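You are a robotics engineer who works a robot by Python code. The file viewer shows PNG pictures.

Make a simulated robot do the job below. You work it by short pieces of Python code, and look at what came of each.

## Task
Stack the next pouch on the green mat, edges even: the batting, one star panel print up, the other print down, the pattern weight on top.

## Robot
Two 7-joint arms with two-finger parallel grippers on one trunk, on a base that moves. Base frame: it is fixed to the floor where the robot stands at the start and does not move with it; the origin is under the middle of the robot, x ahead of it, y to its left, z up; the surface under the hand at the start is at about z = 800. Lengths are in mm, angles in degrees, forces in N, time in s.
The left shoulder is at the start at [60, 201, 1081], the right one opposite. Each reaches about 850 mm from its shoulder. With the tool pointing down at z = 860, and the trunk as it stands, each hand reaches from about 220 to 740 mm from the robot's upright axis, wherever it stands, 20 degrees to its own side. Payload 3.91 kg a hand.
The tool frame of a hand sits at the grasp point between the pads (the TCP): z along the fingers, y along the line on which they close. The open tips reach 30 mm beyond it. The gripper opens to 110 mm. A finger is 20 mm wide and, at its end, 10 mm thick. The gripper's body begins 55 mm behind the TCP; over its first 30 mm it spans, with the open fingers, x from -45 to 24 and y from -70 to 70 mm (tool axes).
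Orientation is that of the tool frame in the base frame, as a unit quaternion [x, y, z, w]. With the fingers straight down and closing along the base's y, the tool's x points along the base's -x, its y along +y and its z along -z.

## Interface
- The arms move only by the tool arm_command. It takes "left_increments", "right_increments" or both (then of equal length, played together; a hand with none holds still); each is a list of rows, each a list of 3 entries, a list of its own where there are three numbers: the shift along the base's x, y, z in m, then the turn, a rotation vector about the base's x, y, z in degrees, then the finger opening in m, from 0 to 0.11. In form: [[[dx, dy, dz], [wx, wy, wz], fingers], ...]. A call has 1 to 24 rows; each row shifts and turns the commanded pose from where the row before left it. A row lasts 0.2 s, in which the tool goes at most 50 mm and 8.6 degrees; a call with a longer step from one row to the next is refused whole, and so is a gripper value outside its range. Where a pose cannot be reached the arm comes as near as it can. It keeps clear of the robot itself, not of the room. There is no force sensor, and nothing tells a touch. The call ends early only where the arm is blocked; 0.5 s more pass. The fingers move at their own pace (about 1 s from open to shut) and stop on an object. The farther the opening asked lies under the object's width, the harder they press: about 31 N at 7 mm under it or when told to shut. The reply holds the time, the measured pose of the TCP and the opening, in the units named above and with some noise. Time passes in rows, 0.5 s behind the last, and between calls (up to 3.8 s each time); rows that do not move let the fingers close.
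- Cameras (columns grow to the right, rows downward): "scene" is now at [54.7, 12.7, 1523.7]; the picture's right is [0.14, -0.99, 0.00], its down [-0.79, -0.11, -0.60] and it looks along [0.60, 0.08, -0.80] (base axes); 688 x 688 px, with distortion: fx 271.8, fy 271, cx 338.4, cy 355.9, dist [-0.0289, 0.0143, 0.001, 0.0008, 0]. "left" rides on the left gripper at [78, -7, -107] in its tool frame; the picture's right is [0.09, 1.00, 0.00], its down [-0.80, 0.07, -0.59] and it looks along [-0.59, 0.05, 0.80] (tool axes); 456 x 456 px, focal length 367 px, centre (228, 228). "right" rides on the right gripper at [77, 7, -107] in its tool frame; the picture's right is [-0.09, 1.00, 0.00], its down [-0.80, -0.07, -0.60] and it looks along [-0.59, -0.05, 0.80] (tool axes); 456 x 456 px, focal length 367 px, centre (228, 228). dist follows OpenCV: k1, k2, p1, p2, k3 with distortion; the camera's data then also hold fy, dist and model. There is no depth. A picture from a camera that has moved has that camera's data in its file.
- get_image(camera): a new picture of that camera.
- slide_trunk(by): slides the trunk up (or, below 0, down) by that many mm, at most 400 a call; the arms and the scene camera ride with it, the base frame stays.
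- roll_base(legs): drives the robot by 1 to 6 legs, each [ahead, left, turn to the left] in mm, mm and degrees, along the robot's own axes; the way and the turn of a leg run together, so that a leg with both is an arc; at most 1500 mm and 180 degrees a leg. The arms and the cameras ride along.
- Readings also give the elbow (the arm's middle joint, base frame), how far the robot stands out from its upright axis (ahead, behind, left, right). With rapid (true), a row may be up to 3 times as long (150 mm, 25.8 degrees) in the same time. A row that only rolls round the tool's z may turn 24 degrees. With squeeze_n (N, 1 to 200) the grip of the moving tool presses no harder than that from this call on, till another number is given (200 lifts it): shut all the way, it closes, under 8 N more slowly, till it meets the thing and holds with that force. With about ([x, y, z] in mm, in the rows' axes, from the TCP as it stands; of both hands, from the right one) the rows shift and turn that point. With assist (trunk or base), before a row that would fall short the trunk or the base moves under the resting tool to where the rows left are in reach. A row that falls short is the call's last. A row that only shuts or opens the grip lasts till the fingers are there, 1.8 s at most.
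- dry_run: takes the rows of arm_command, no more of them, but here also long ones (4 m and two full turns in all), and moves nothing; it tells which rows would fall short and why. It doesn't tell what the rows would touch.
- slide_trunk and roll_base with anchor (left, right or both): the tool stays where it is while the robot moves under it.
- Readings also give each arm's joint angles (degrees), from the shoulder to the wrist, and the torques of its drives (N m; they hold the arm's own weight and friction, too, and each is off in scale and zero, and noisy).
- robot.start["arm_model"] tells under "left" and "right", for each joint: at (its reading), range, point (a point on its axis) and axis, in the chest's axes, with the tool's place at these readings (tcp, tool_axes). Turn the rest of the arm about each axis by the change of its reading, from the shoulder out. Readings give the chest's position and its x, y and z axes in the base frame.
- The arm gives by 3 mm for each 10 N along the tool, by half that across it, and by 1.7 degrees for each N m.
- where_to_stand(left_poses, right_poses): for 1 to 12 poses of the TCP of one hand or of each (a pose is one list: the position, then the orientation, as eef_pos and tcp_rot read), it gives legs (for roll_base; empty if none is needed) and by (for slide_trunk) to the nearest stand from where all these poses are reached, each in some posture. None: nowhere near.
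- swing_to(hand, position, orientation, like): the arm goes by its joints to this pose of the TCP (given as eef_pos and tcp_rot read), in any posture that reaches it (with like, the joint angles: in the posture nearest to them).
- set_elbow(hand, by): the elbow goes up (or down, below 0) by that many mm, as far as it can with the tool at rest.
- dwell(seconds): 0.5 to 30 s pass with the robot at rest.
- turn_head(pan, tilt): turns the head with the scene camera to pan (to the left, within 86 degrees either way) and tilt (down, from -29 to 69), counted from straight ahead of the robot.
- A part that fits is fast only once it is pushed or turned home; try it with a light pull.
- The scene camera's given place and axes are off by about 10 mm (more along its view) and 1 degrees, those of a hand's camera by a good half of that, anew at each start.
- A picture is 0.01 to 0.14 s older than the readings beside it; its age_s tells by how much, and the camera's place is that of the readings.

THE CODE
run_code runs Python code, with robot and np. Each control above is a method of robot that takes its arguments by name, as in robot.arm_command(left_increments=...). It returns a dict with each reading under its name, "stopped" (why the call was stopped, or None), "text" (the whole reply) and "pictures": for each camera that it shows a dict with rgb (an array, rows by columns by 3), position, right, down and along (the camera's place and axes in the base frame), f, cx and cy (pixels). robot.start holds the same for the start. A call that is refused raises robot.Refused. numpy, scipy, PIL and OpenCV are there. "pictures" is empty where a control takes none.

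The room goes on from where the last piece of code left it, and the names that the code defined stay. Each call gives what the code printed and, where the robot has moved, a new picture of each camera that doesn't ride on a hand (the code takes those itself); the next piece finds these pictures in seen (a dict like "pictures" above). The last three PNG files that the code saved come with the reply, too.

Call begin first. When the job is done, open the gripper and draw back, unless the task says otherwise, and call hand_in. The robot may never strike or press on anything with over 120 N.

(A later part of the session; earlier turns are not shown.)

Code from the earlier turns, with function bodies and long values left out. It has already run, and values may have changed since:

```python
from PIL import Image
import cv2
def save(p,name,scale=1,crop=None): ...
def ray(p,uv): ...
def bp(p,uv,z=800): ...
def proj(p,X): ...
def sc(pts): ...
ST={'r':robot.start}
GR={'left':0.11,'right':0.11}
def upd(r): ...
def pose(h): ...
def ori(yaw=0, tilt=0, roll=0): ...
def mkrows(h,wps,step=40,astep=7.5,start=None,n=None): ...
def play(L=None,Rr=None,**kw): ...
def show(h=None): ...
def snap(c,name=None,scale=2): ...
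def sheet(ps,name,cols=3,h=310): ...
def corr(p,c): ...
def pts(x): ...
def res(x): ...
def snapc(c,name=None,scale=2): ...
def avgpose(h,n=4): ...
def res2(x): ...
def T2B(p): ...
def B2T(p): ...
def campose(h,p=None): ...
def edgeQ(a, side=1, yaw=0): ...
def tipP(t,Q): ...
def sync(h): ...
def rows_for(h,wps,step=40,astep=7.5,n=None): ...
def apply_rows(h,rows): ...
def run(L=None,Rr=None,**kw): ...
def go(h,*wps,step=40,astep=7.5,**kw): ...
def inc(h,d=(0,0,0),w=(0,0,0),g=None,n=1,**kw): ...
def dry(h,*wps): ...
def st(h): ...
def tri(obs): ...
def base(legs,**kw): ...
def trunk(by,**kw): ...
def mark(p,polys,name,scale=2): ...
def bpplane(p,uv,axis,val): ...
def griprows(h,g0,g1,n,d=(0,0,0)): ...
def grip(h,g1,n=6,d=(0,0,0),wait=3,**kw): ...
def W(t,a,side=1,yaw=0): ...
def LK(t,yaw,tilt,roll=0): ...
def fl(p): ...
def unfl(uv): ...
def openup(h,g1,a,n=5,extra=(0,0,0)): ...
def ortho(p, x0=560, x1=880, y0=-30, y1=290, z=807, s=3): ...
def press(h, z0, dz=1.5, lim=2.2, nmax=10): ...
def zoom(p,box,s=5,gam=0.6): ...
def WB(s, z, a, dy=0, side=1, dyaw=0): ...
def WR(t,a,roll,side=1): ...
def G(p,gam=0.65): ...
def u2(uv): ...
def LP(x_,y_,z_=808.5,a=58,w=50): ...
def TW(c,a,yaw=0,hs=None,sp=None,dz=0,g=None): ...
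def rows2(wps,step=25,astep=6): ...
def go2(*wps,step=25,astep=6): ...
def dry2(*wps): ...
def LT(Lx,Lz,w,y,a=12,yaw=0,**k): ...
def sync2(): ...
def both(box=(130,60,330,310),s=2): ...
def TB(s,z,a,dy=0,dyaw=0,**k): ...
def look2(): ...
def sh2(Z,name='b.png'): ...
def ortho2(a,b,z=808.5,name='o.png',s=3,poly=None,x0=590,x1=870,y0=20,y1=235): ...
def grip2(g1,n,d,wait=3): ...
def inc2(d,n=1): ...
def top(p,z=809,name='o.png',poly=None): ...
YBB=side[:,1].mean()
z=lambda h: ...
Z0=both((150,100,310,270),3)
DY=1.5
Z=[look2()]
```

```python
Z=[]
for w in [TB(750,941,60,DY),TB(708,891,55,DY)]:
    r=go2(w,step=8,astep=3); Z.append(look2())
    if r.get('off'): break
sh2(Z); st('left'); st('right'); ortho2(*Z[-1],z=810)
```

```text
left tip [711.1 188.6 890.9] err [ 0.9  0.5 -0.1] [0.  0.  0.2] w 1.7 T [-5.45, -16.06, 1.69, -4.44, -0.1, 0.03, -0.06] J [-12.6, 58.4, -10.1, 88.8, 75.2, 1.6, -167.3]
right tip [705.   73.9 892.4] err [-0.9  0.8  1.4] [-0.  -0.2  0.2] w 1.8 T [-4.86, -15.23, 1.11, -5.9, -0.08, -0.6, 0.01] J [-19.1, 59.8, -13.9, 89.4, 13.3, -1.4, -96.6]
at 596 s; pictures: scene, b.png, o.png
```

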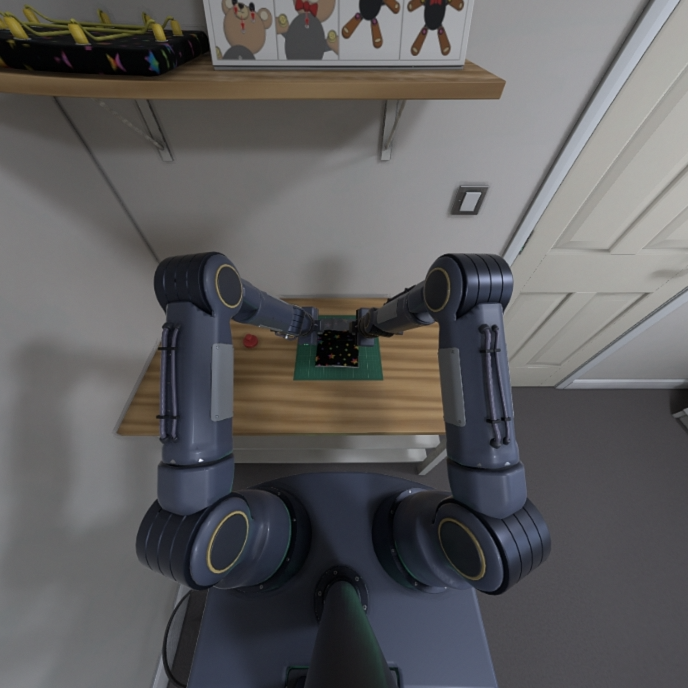

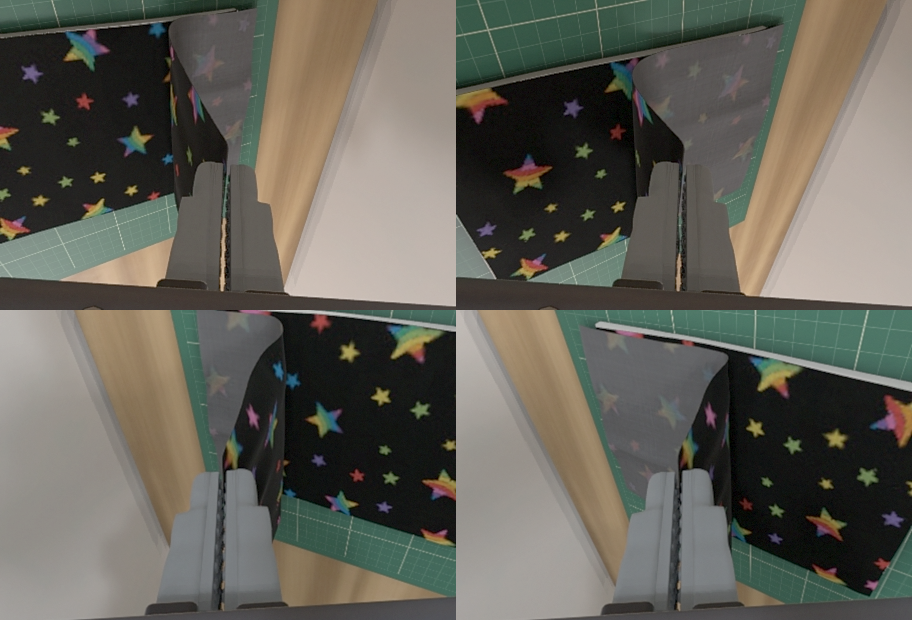

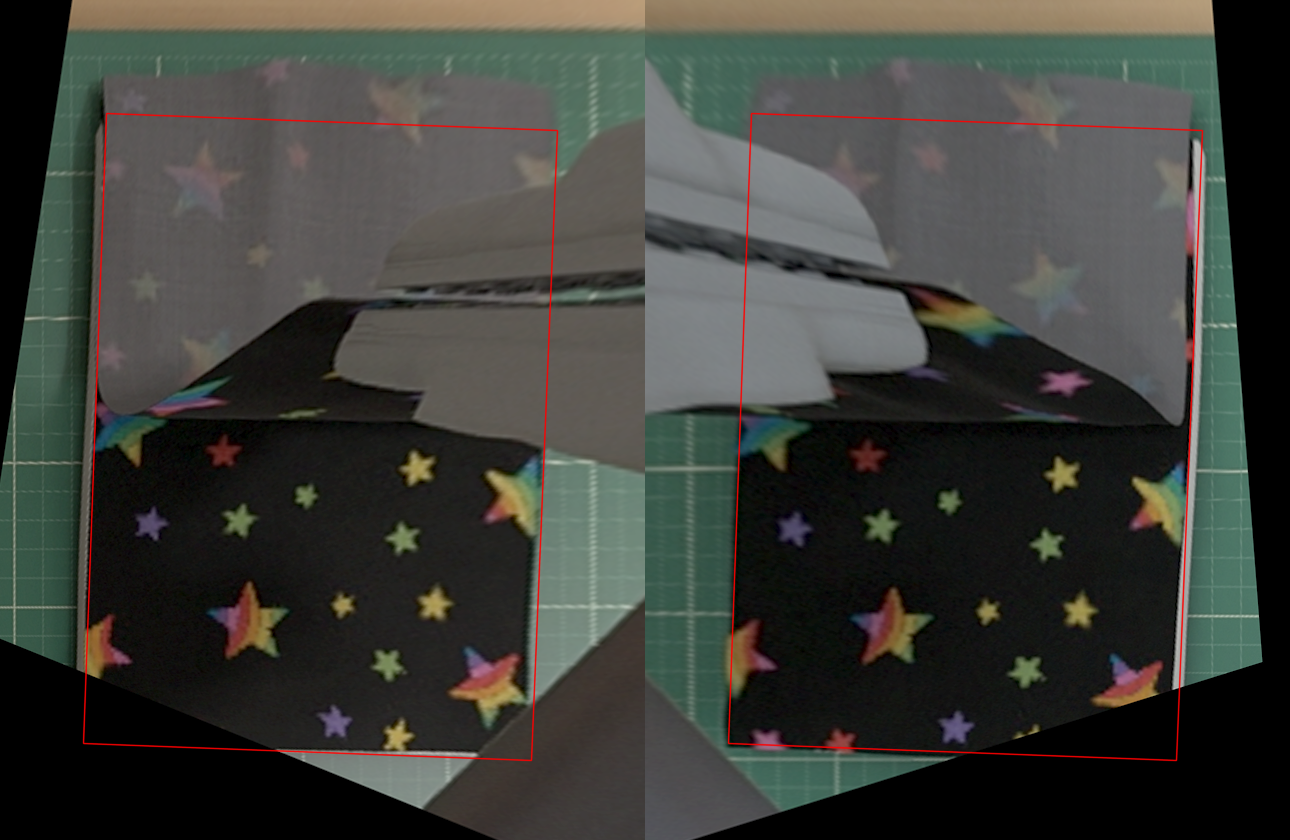

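```python
DY=0.8
wps=[TB(675,851,50,DY),TB(652,828,45,DY),TB(642,824,45,DY)]
L,Rr=rows2(wps,8,3); t=robot.dry_run(left_increments=L,right_increments=Rr)['text']; print(len(L),t)
if t.startswith('every'):
    Z=[]
    for w in wps:
        r=go2(w,step=8 if w is not wps[-1] else 2,astep=3); Z.append(look2()); st('left')
        if r.get('off'): break
    sh2(Z); st('right'); ortho2(*Z[-1],z=810)
```

```text
14 every row is in reach
left tip [676.9 188.4 851.5] err [-0.2 -0.   0.5] [-0.1  0.  -0.1] w 1.7 T [-6.39, -14.95, 4.78, -2.63, -0.28, -0.24, 0.0] J [11.8, 63.7, 20.6, 97.8, 35.4, -23.3, -150.8]
left tip [654.  190.1 826.4] err [-0.1  0.7 -1.6] [ 0.2  0.1 -0. ] w 1.7 T [-5.48, -14.01, 6.03, -1.06, -0.54, -0.28, -0.02] J [19.2, 69.5, 26.3, 103.4, 19.6, -35.0, -145.3]
left tip [643.1 190.  823.2] err [-1.   0.2 -0.7] [ 0.1  0.2 -0.2] w 1.7 T [-5.43, -14.43, 6.06, -1.07, -0.46, -0.26, 0.05] J [19.9, 70.1, 26.3, 104.9, 17.9, -36.7, -144.4]
right tip [639.1  76.2 824.3] err [-0.6  1.3  0.4] [0.1 0.4 0.2] w 1.8 T [-4.35, -14.36, 1.71, -2.97, -0.23, -0.87, 0.04] J [-13.2, 67.5, -6.5, 104.8, 8.2, -35.1, -97.5]
at 601 s; pictures: scene, b.png, o.png
```

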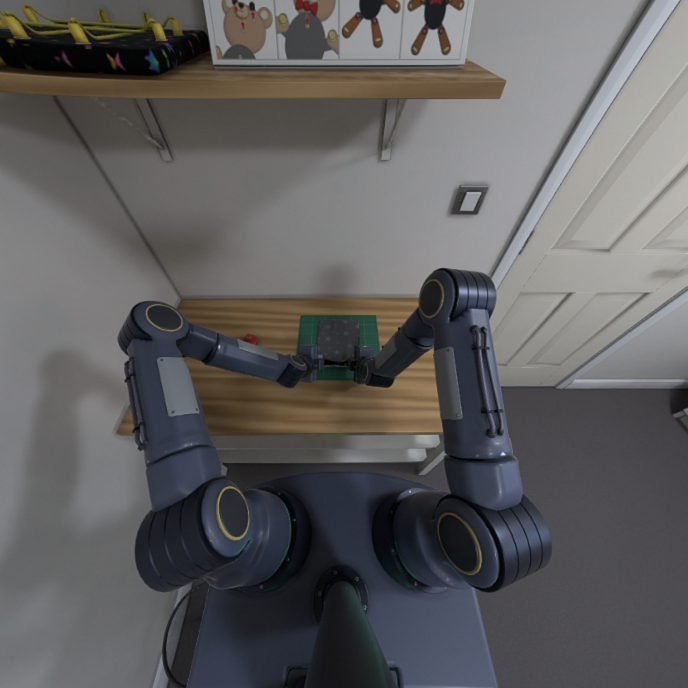

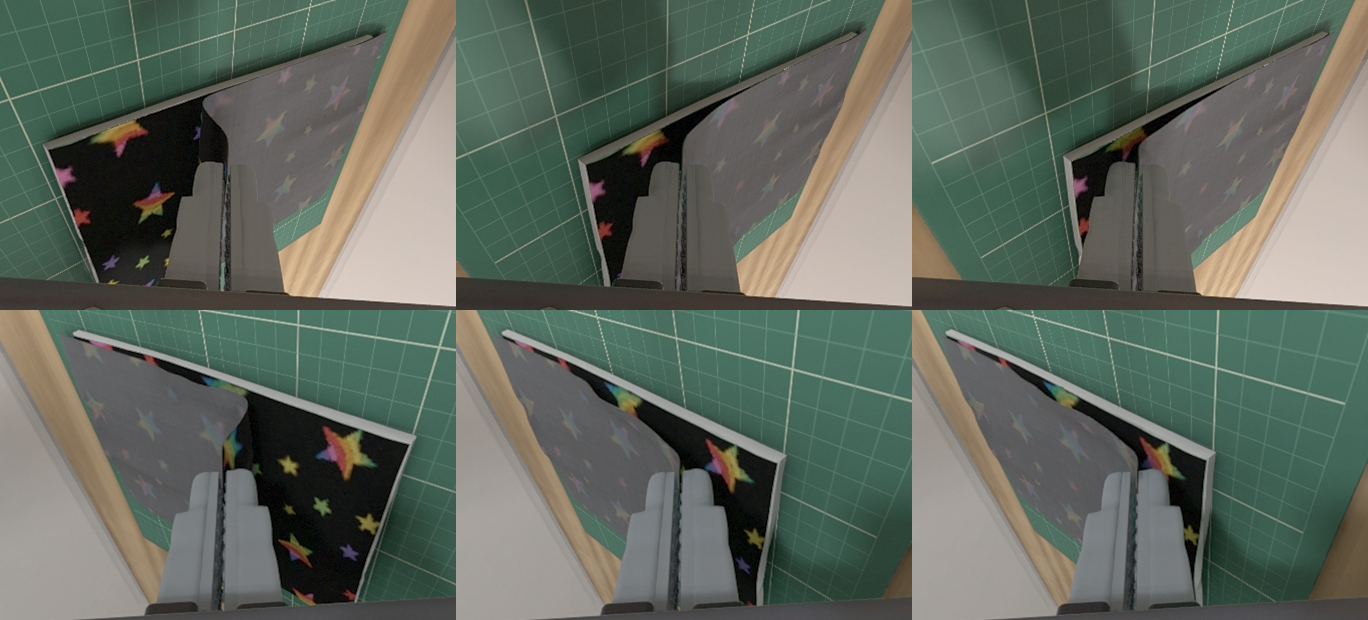

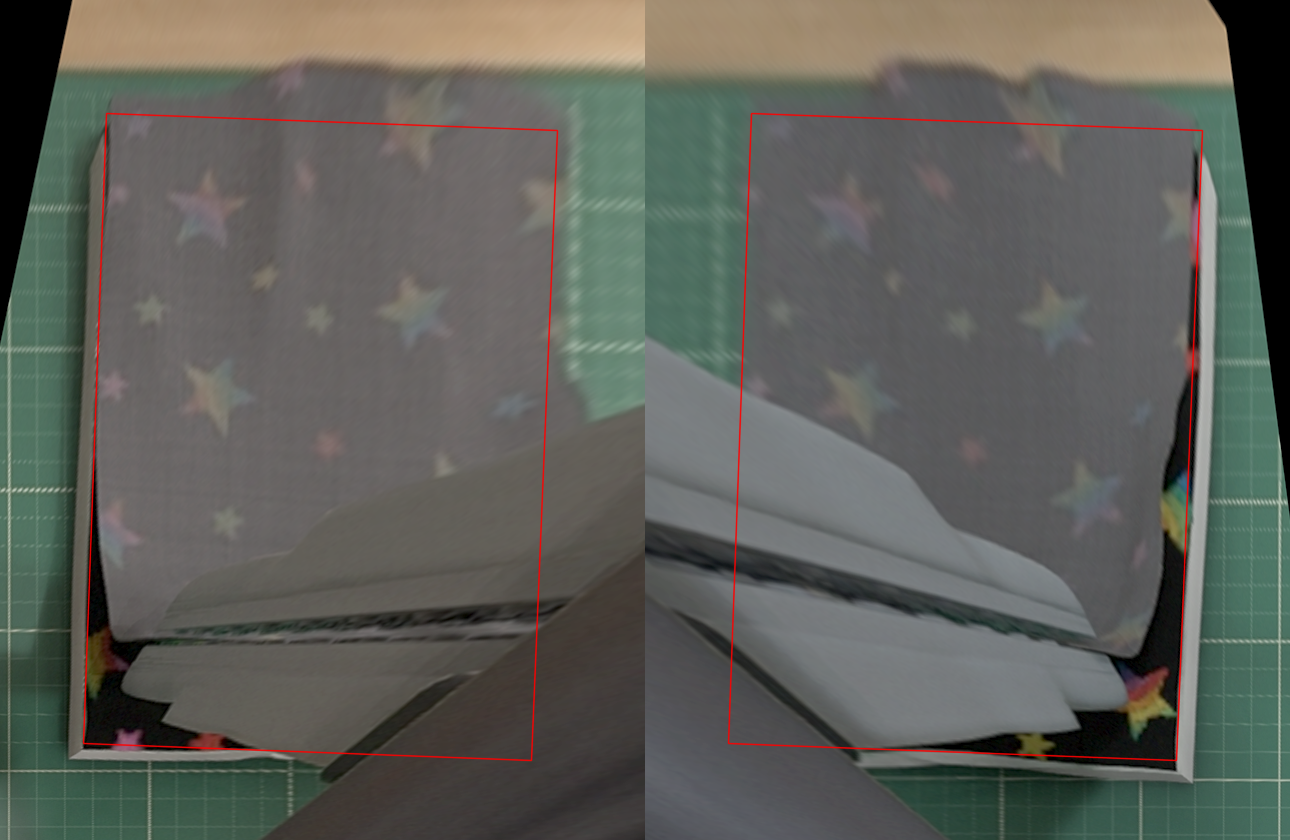

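```python
go2(TB(633,823,45,0),step=1.5); a,b=look2(); st('left'); st('right')
grip2(32,5,(3,0,10.5)); Z=[(a,b),look2()]
inc2((-9,0,0),3); Z.append(look2())
sh2(Z); ortho2(*Z[-1],z=810)
```

```text
left tip [635.5 190.5 821.8] err [ 0.5  1.1 -1.1] [ 0.2  0.2 -0.1] w 1.7 T [-5.41, -14.02, 5.43, -0.13, -0.56, -0.33, -0.01] J [20.3, 70.0, 26.3, 106.5, 17.1, -38.0, -143.6]
right tip [630.2  76.2 824.2] err [-0.5  1.7  1.3] [0.1 0.2 0.1] w 1.8 T [-4.68, -14.09, 1.71, -2.93, -0.18, -0.73, -0.04] J [-13.4, 67.5, -6.4, 106.5, 8.2, -36.7, -97.2]
at 606 s; pictures: scene, b.png, o.png
```

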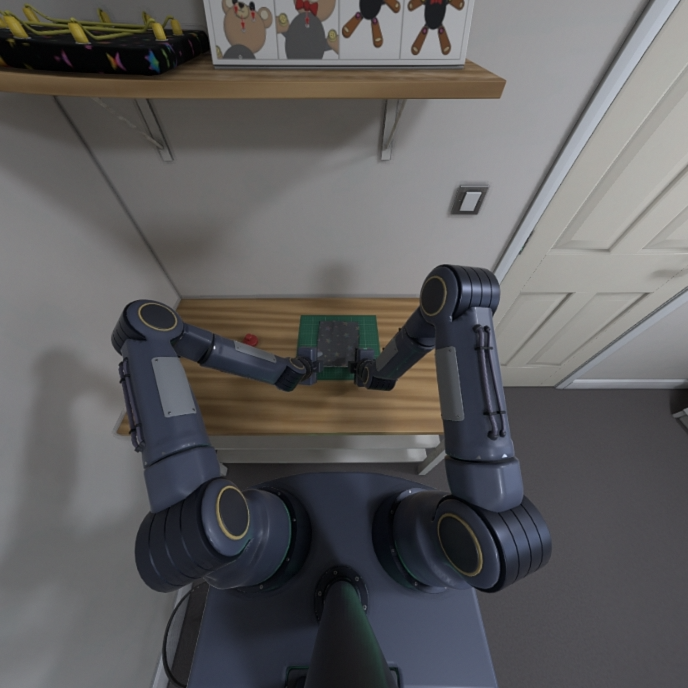

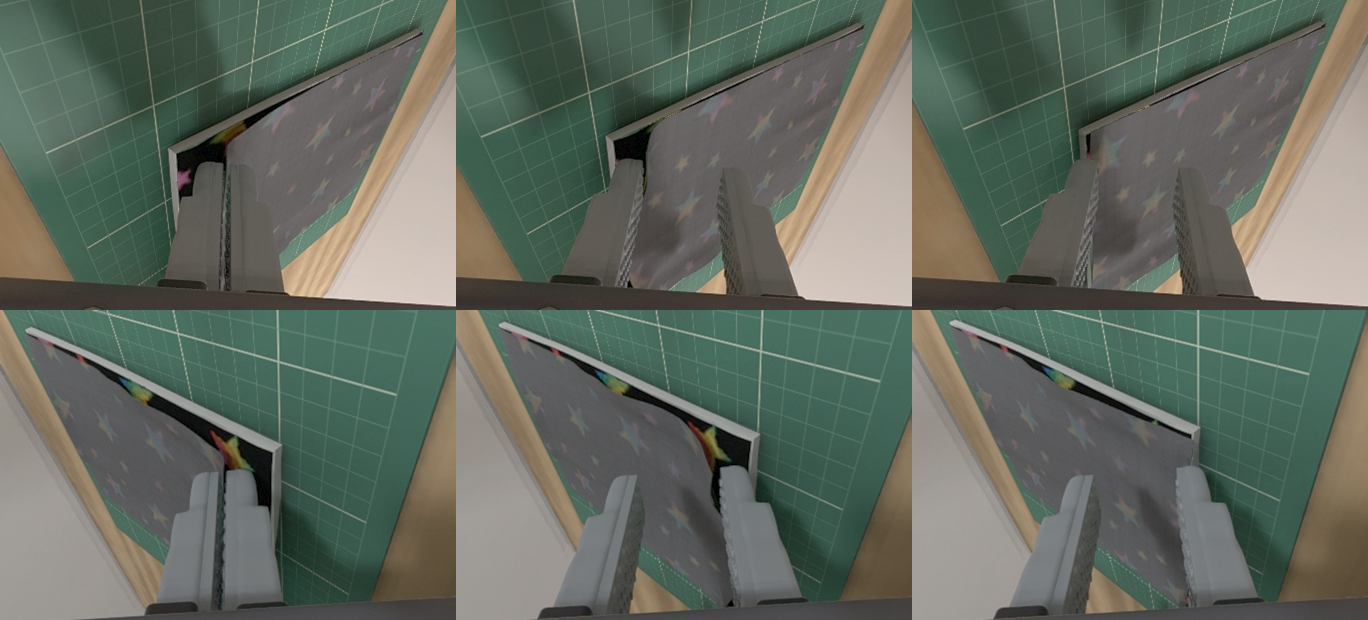

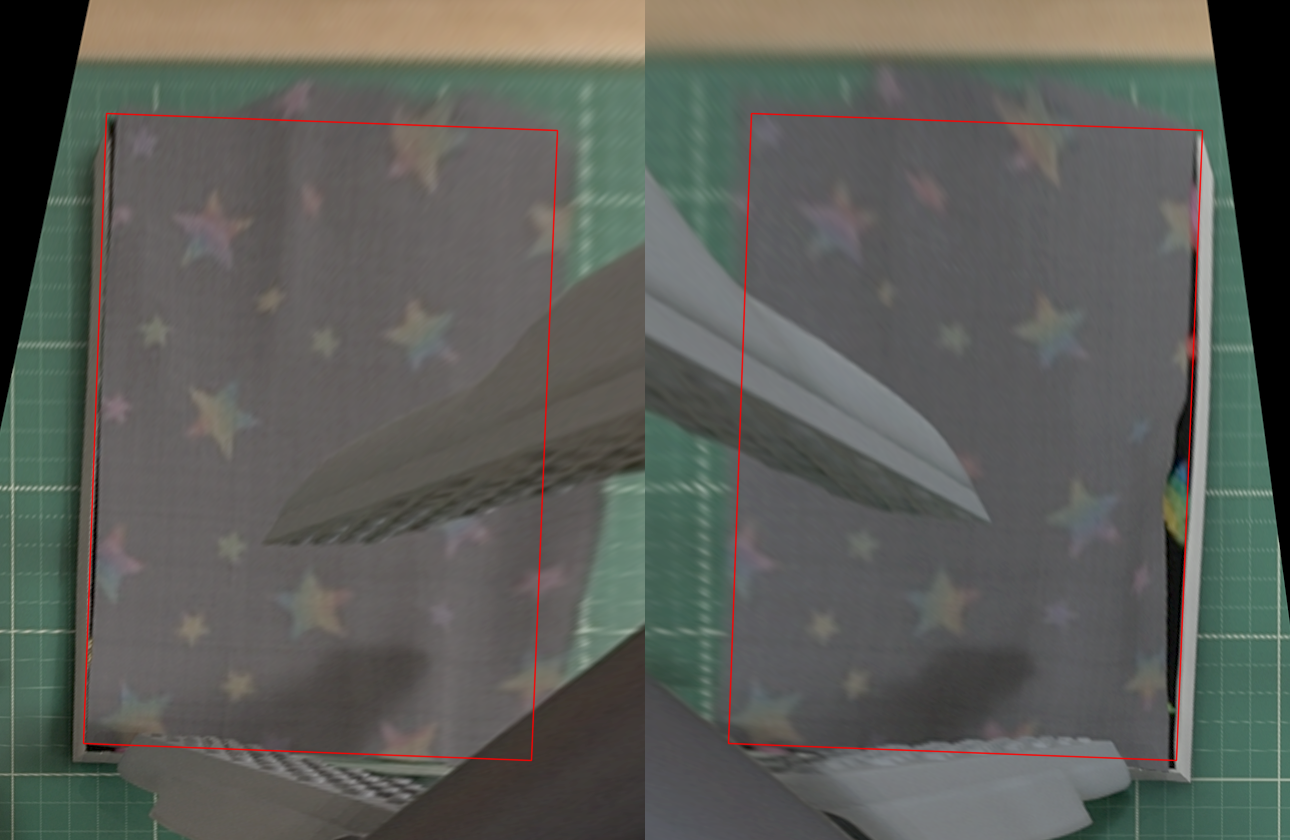

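```python
inc2((-8,0,12),3); inc2((0,0,70),3)
go2(TW([600,128,950],55,hs=200,g=110))
go('left',LK([620,380,980],-70,15))
go('right',LK([600,0,980],20,0),LK([668,115,1000],0,-8)); upd(robot.dwell(seconds=.5)); PB1=snapc('right'); ft=top(PB1,z=810.5)
dry('right',LK([640,-40,960],60,15),LK([715,-40,850],90,48))
go('right',LK([640,-40,960],60,15),LK([715,-40,900],90,40),LK([715,-40,848],90,48)); sv=snapc('right'); st('right')
Image.fromarray(G(fl(sv))).resize((1368,930),Image.LANCZOS).save('right.png')
```

```text
every row is in reach
right tip [715.2 -39.3 849.1] err [0.3 0.6 1. ] [0.1 0.1 0.3] w 109.8 T [-6.04, -18.87, 1.4, -6.14, 0.62, 0.4, 0.08] J [13.9, 80.8, -7.4, 34.6, 35.2, 76.3, -118.1]
at 619 s; pictures: scene, o.png, right.png
```

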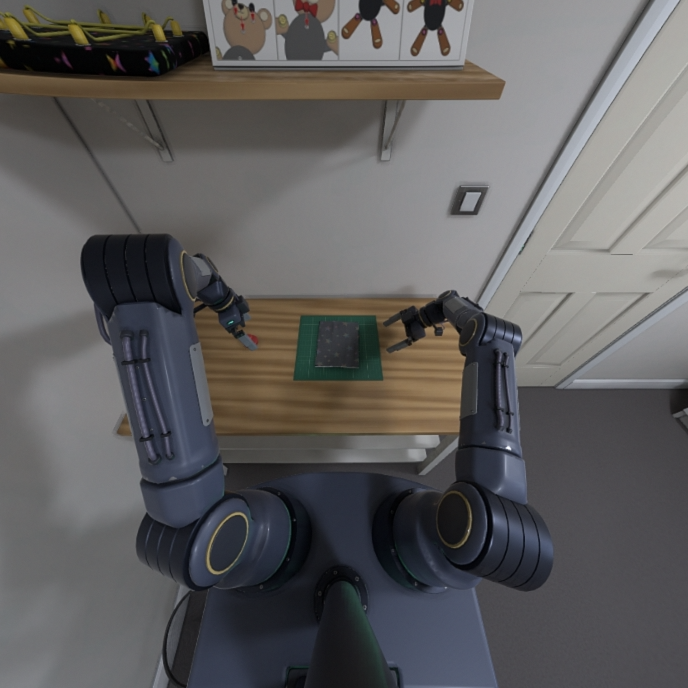

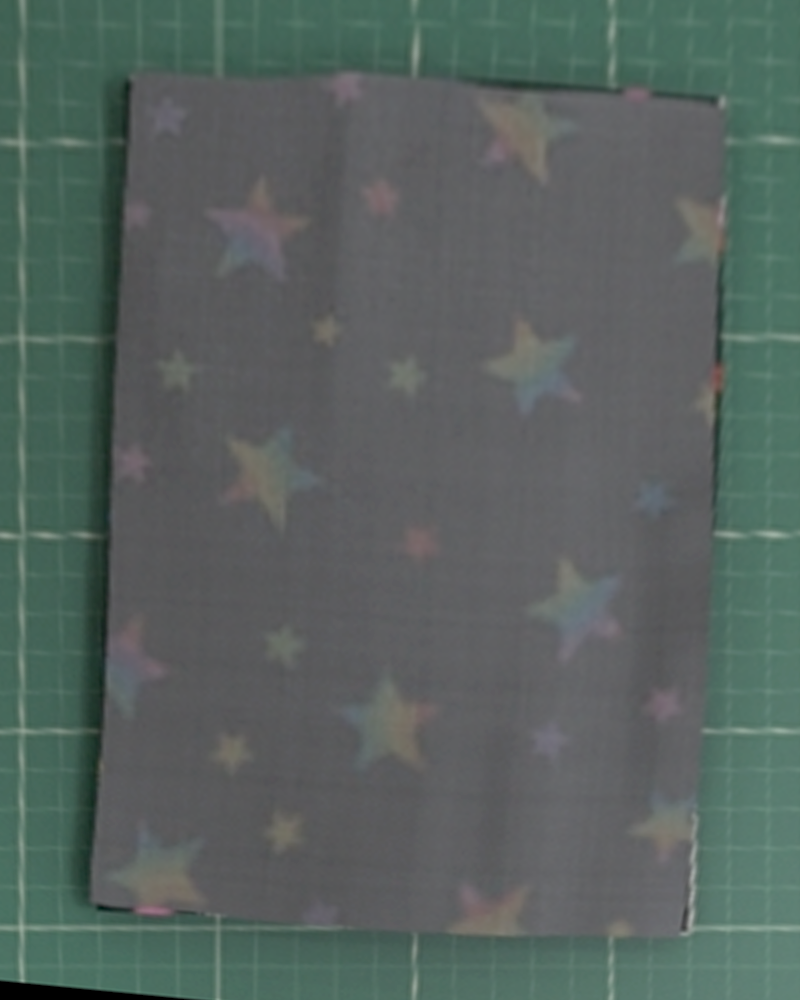

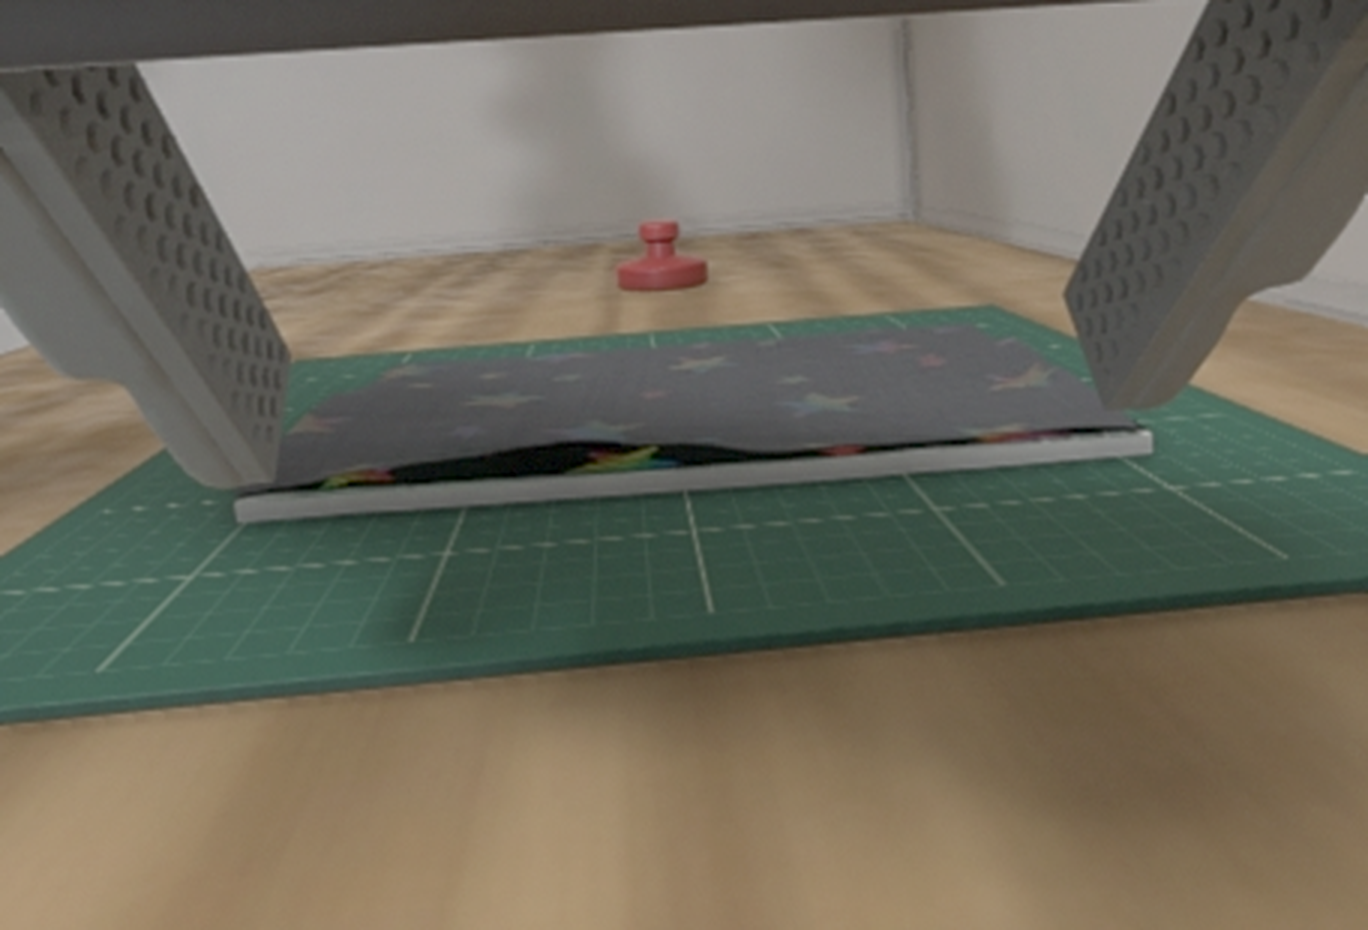

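```python
go('right',LK([690,-20,900],40,15)+(0,),LK([700,63,850],0,0),step=25); sync('right')
for xx,yy in ((700,62),(678,63),(722,61),(690,72),(660,64),(630,92)):
    go('right',LK([xx,yy,828],0,0),step=15); go('right',LK([xx,yy,806.5],0,0),step=5); upd(robot.dwell(seconds=1.0)); st('right'); go('right',LK([xx,yy,828],0,0),step=8)
go('right',LK([680,20,890],30,10)+(110,),LK([715,-40,900],90,40),LK([715,-40,848],90,48),step=30); sv=snapc('right')
Image.fromarray(G(fl(sv))).resize((1368,930),Image.LANCZOS).save('right.png')
```

```text
right tip [700.9  61.3 807.1] err [ 0.9 -0.8  0.6] [ 0.1 -0.1 -0.3] w 0.0 T [-5.21, -17.23, -2.95, -5.55, -0.04, -0.13, 0.04] J [-27.2, 89.8, -50.9, 45.4, 37.8, 61.3, -0.3]
right tip [677.8  62.2 808.2] err [-0.2 -0.8  1.7] [ 0.1 -0.1 -0.4] w 0.0 T [-4.88, -16.26, -2.82, -5.16, 0.01, -0.12, 0.05] J [-30.5, 87.0, -49.1, 54.3, 37.7, 56.7, -2.3]
right tip [723.4  60.9 808.3] err [ 1.3 -0.2  1.8] [ 0.2 -0.2 -0.3] w 0.0 T [-5.24, -17.58, -2.0, -5.31, -0.04, -0.2, 0.08] J [-22.8, 92.6, -51.3, 34.8, 36.3, 65.9, 2.8]
right tip [689.4  71.  808.5] err [-0.7 -1.1  2. ] [ 0.1 -0.2 -0.4] w 0.0 T [-4.84, -16.85, -2.79, -5.04, -0.04, -0.13, 0.06] J [-29.4, 89.1, -50.3, 48.7, 37.9, 59.7, -0.2]
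right tip [660.5  63.7 809. ] err [ 0.4 -0.3  2.5] [ 0.1 -0.1 -0.2] w 0.0 T [-5.24, -16.15, -2.8, -4.85, 0.0, -0.11, 0.05] J [-33.2, 85.7, -49.4, 60.6, 39.6, 53.9, -4.5]
right tip [629.9  91.4 808.3] err [-0.2 -0.6  1.8] [ 0.1 -0.2 -0.3] w 0.0 T [-4.72, -15.9, -3.28, -4.45, -0.05, -0.02, 0.08] J [-38.8, 84.7, -48.4, 67.4, 41.0, 50.7, -3.5]
at 651 s; pictures: scene, right.png
```

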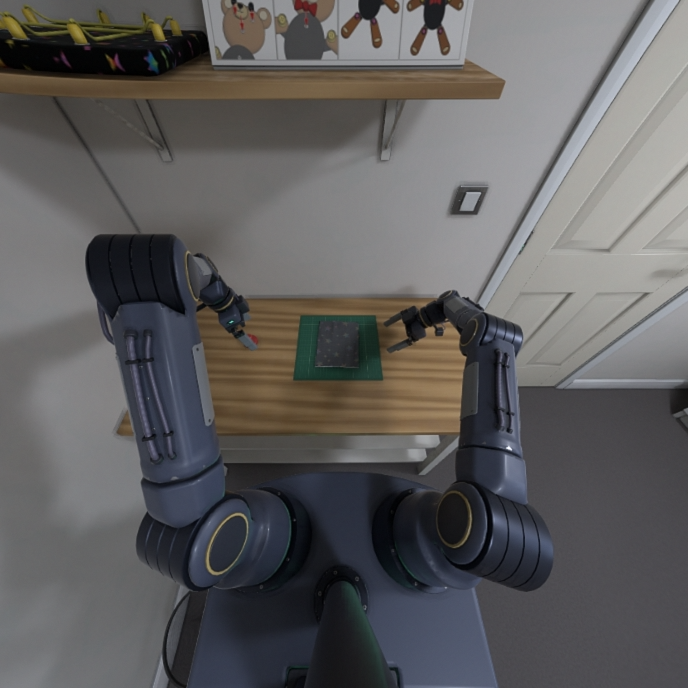

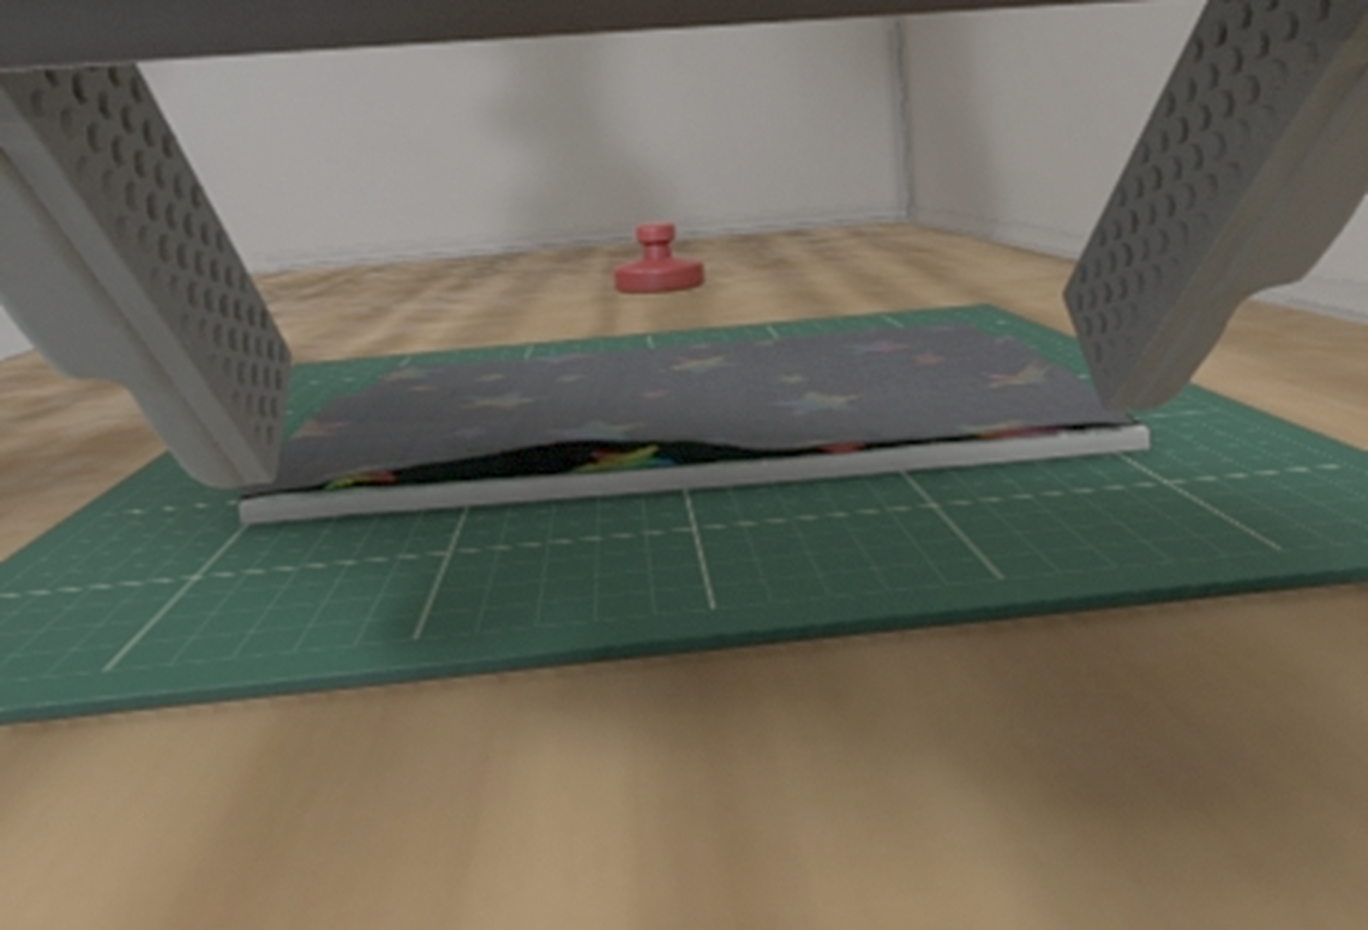

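```python
wv=sv
go('right',LK([690,-120,940],90,35))
dry('left',LK([650,450,930],0,0),LK([720,450,900],0,0),LK([720,450,825],0,0),LK([720,450,900],0,0),LK([723.5,128,900],0,0),LK([723.5,128,832],0,0))
go('left',LK([650,450,930],0,0)); upd(robot.dwell(seconds=.5)); w1=snapc('left'); st('left')
go('left',LK([690,450,880],0,0)); upd(robot.dwell(seconds=.5)); w2=snapc('left')
sheet([zoom(w1,(128,60,328,310),3,1),zoom(w2,(128,60,328,310),3,1)],'left.png',2,900)
```

```text
every row is in reach
left tip [651.5 450.2 930.2] err [1.5 0.1 0.2] [0.2 0.1 0.1] w 109.6 T [-6.29, -15.73, -3.21, -5.12, -0.02, 0.06, 0.0] J [-15.6, 63.8, -59.6, 67.6, 35.8, 63.2, -33.5]
at 658 s; pictures: scene, left.png
```

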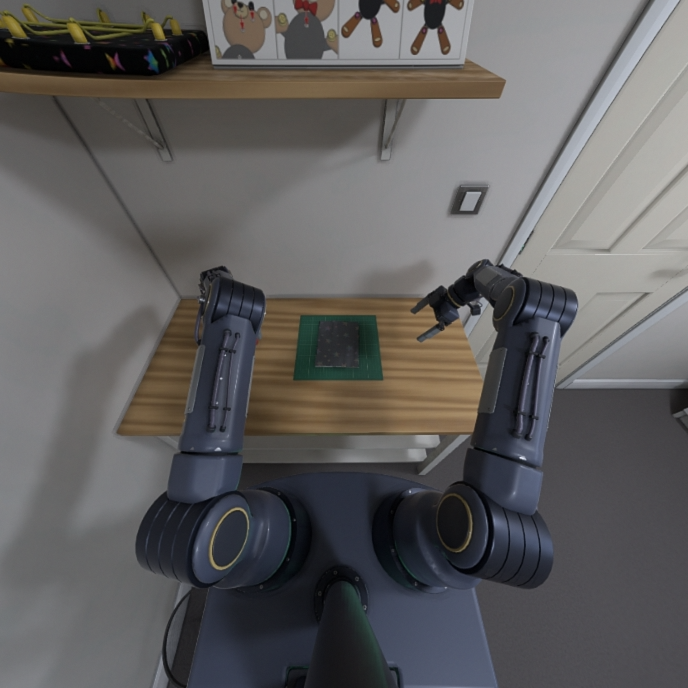

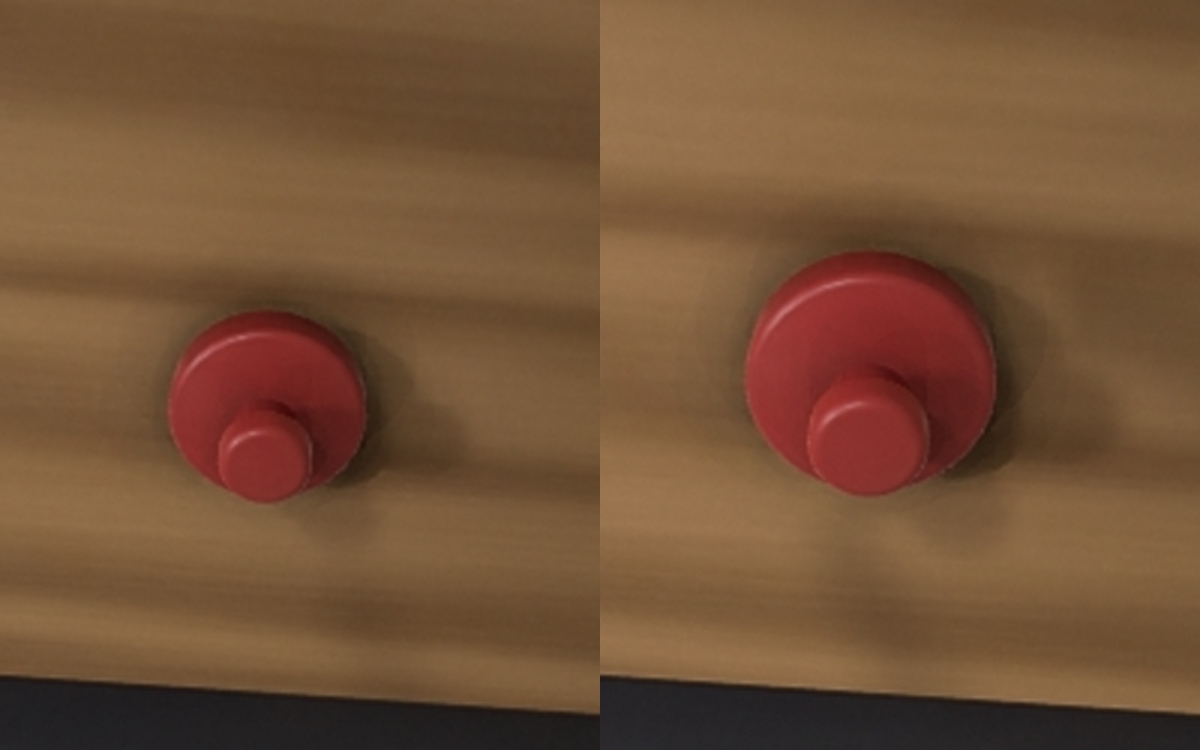

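```python
def zc(u,v): return (128+(u+.5)/3-.5,60+(v+.5)/3-.5)
svtop=unfl([(655/3-.33,226/3-.33)])[0]
K=B2T(tri([(w1,zc(265,466)),(w2,zc(868-600,446)),(wv,svtop)])); print(K)
print(B2T(bp(w2,[zc(808-600,440),zc(930-600,440)],K[2]-3)),B2T(bp(w2,[zc(746-600,372),zc(996-600,372)],812)))
print(bpplane(wv,unfl(np.array([(655,226),(655,243),(636,234),(674,234),(657,258),(659,288)])/3-.33),1,K[1]))
```

```text
[731.8 450.4 835.1]
[[732.8 439.  832.1]
 [730.6 463.5 832.1]] [[729.7 424.2 812. ]
 [725.  477.6 812. ]]
[[732.1 450.4 835.3]
 [731.3 450.4 825.3]
 [720.6 450.4 831.5]
 [742.8 450.4 829.7]
 [731.8 450.4 816.4]
 [731.6 450.4 798.6]]
at 658 s; pictures: none, as the robot has not moved
```

```python
go('left',LK([730.5,451,870],0,0)+(50,),step=20); sync('left')
go('left',LK([730.5,451,822],0,0),step=10); st('left'); a=snapc('left')
grip('left',12,5,wait=4,squeeze_n=25); st('left'); ZG=campose('left')[0][2]-30
inc('left',(0,0,60),n=5); st('left'); b=snapc('left'); c=snapc('right')
sheet([a,b,fl(c)],'left.png',3)
```

```text
left tip [731.1 451.  820.2] err [ 0.5  0.2 -1.8] [-0.3 -0.   0. ] w 50.3 T [-6.71, -18.95, -1.67, -5.49, -0.01, 0.16, 0.03] J [1.2, 83.8, -55.0, 33.2, 38.0, 68.3, -22.8]
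left tip [729.9 450.9 819.1] err [-0.5 -0.  -2.9] [-0.1  0.3 -0.1] w 23.3 T [-6.89, -17.6, -1.4, -3.51, -0.04, 0.37, -0.05] J [1.2, 83.8, -55.0, 33.0, 37.9, 68.7, -22.7]
left tip [730.2 453.1 880.6] err [-0.1  2.2 -1.4] [-0.2  0.3 -0. ] w 23.3 T [-7.92, -20.38, -2.32, -6.37, -0.11, 0.17, 0.05] J [-2.0, 79.0, -58.5, 35.7, 39.5, 73.1, -24.0]
at 665 s; pictures: scene, left.png
```

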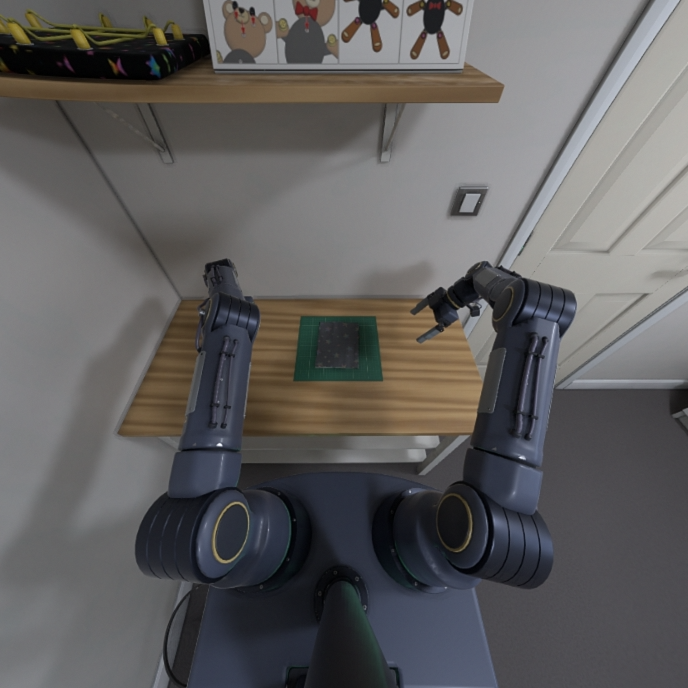

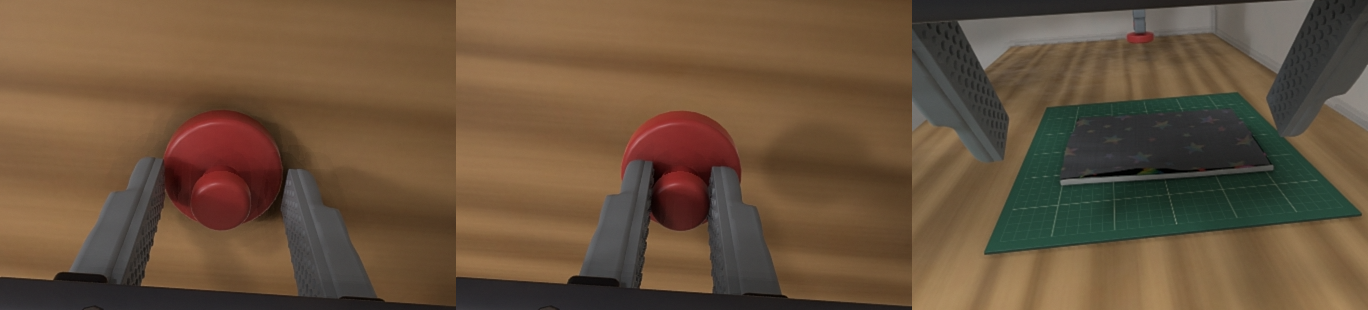

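```python
go('right',LK([715,-60,860],90,48))
go('left',LK([723.5,128,882],0,0),step=25); go('left',LK([723.5,128,842],0,0),step=8); st('left')
ims=[]
for zz in (836,833,831):
    go('left',LK([723.5,128,zz],0,0),step=2); st('left'); p=snapc('right'); ims.append(cv2.resize(G(fl(p))[40:190,130:330],None,fx=2.2,fy=2.2,interpolation=cv2.INTER_CUBIC))
sheet(ims,'right.png',3,900)
```

```text
left tip [723.2 129.5 839.3] err [-0.1  1.7 -2.7] [-0.3  0.4  0.1] w 23.3 T [-8.21, -21.71, -2.14, -5.86, 0.03, -0.01, -0.08] J [-26.0, 94.6, -56.4, 28.2, 40.8, 72.4, 8.1]
left tip [723.4 129.1 832.7] err [ 0.   1.1 -3.3] [-0.1  0.3  0. ] w 23.3 T [-7.83, -21.71, -2.05, -5.42, 0.05, -0.03, -0.06] J [-25.4, 95.4, -56.3, 27.2, 40.7, 72.3, 8.5]
left tip [724.1 128.7 831.1] err [ 0.8  0.8 -1.9] [-0.1  0.3 -0. ] w 23.3 T [-7.47, -21.25, -2.28, -6.1, -0.05, 0.07, 0.07] J [-25.3, 95.7, -56.2, 27.1, 40.7, 72.1, 8.5]
left tip [724.3 128.9 829.7] err [ 0.9  1.  -1.3] [-0.1  0.3  0.1] w 23.3 T [-7.74, -20.56, -1.89, -5.75, 0.01, 0.01, -0.03] J [-25.3, 95.7, -56.2, 27.2, 40.7, 71.9, 8.5]
at 673 s; pictures: scene, right.png
```

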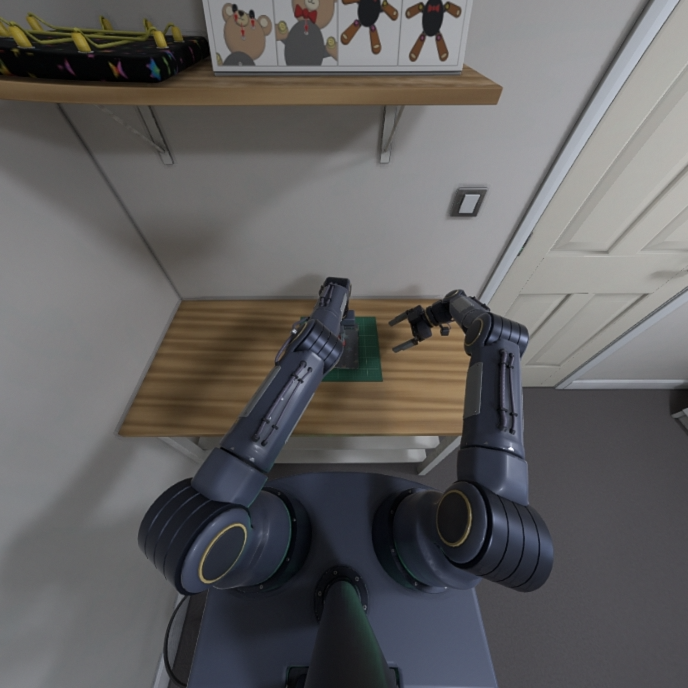

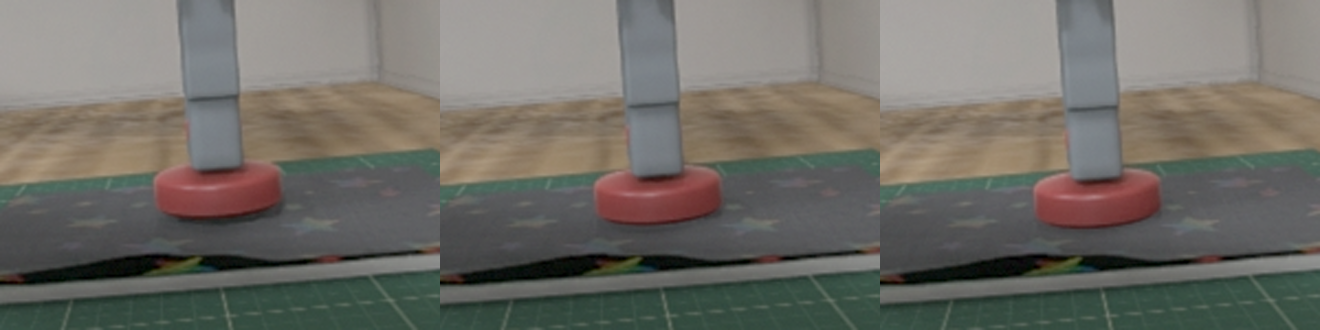

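```python
inc('left',(0,0,-1.2)); st('left')
GR['left']=0.022; grip('left',55,5,wait=3,squeeze_n=200); st('left')
inc('left',(0,0,70),n=6)
go('left',LK([665,135,1000],0,-8)+(110,),step=25); upd(robot.dwell(seconds=5)); PF=snapc('left'); ft=top(PF,z=810)
sv=snapc('right'); Image.fromarray(G(fl(sv))).resize((1368,930),Image.LANCZOS).save('right.png')
```

```text
left tip [722.7 127.8 828.7] err [-0.6 -0.2 -1.1] [-0.1  0.3  0. ] w 23.3 T [-7.53, -20.6, -2.01, -5.3, -0.01, 0.1, 0.06] J [-25.3, 95.8, -56.1, 27.4, 40.7, 71.7, 8.4]
left tip [722.5 128.2 827.2] err [-0.9  0.1 -2.6] [0.2 0.2 0. ] w 55.2 T [-7.08, -19.75, -1.72, -5.05, -0.08, 0.08, 0.01] J [-25.2, 96.0, -56.2, 26.9, 40.4, 71.8, 8.7]
at 684 s; pictures: scene, o.png, right.png
```

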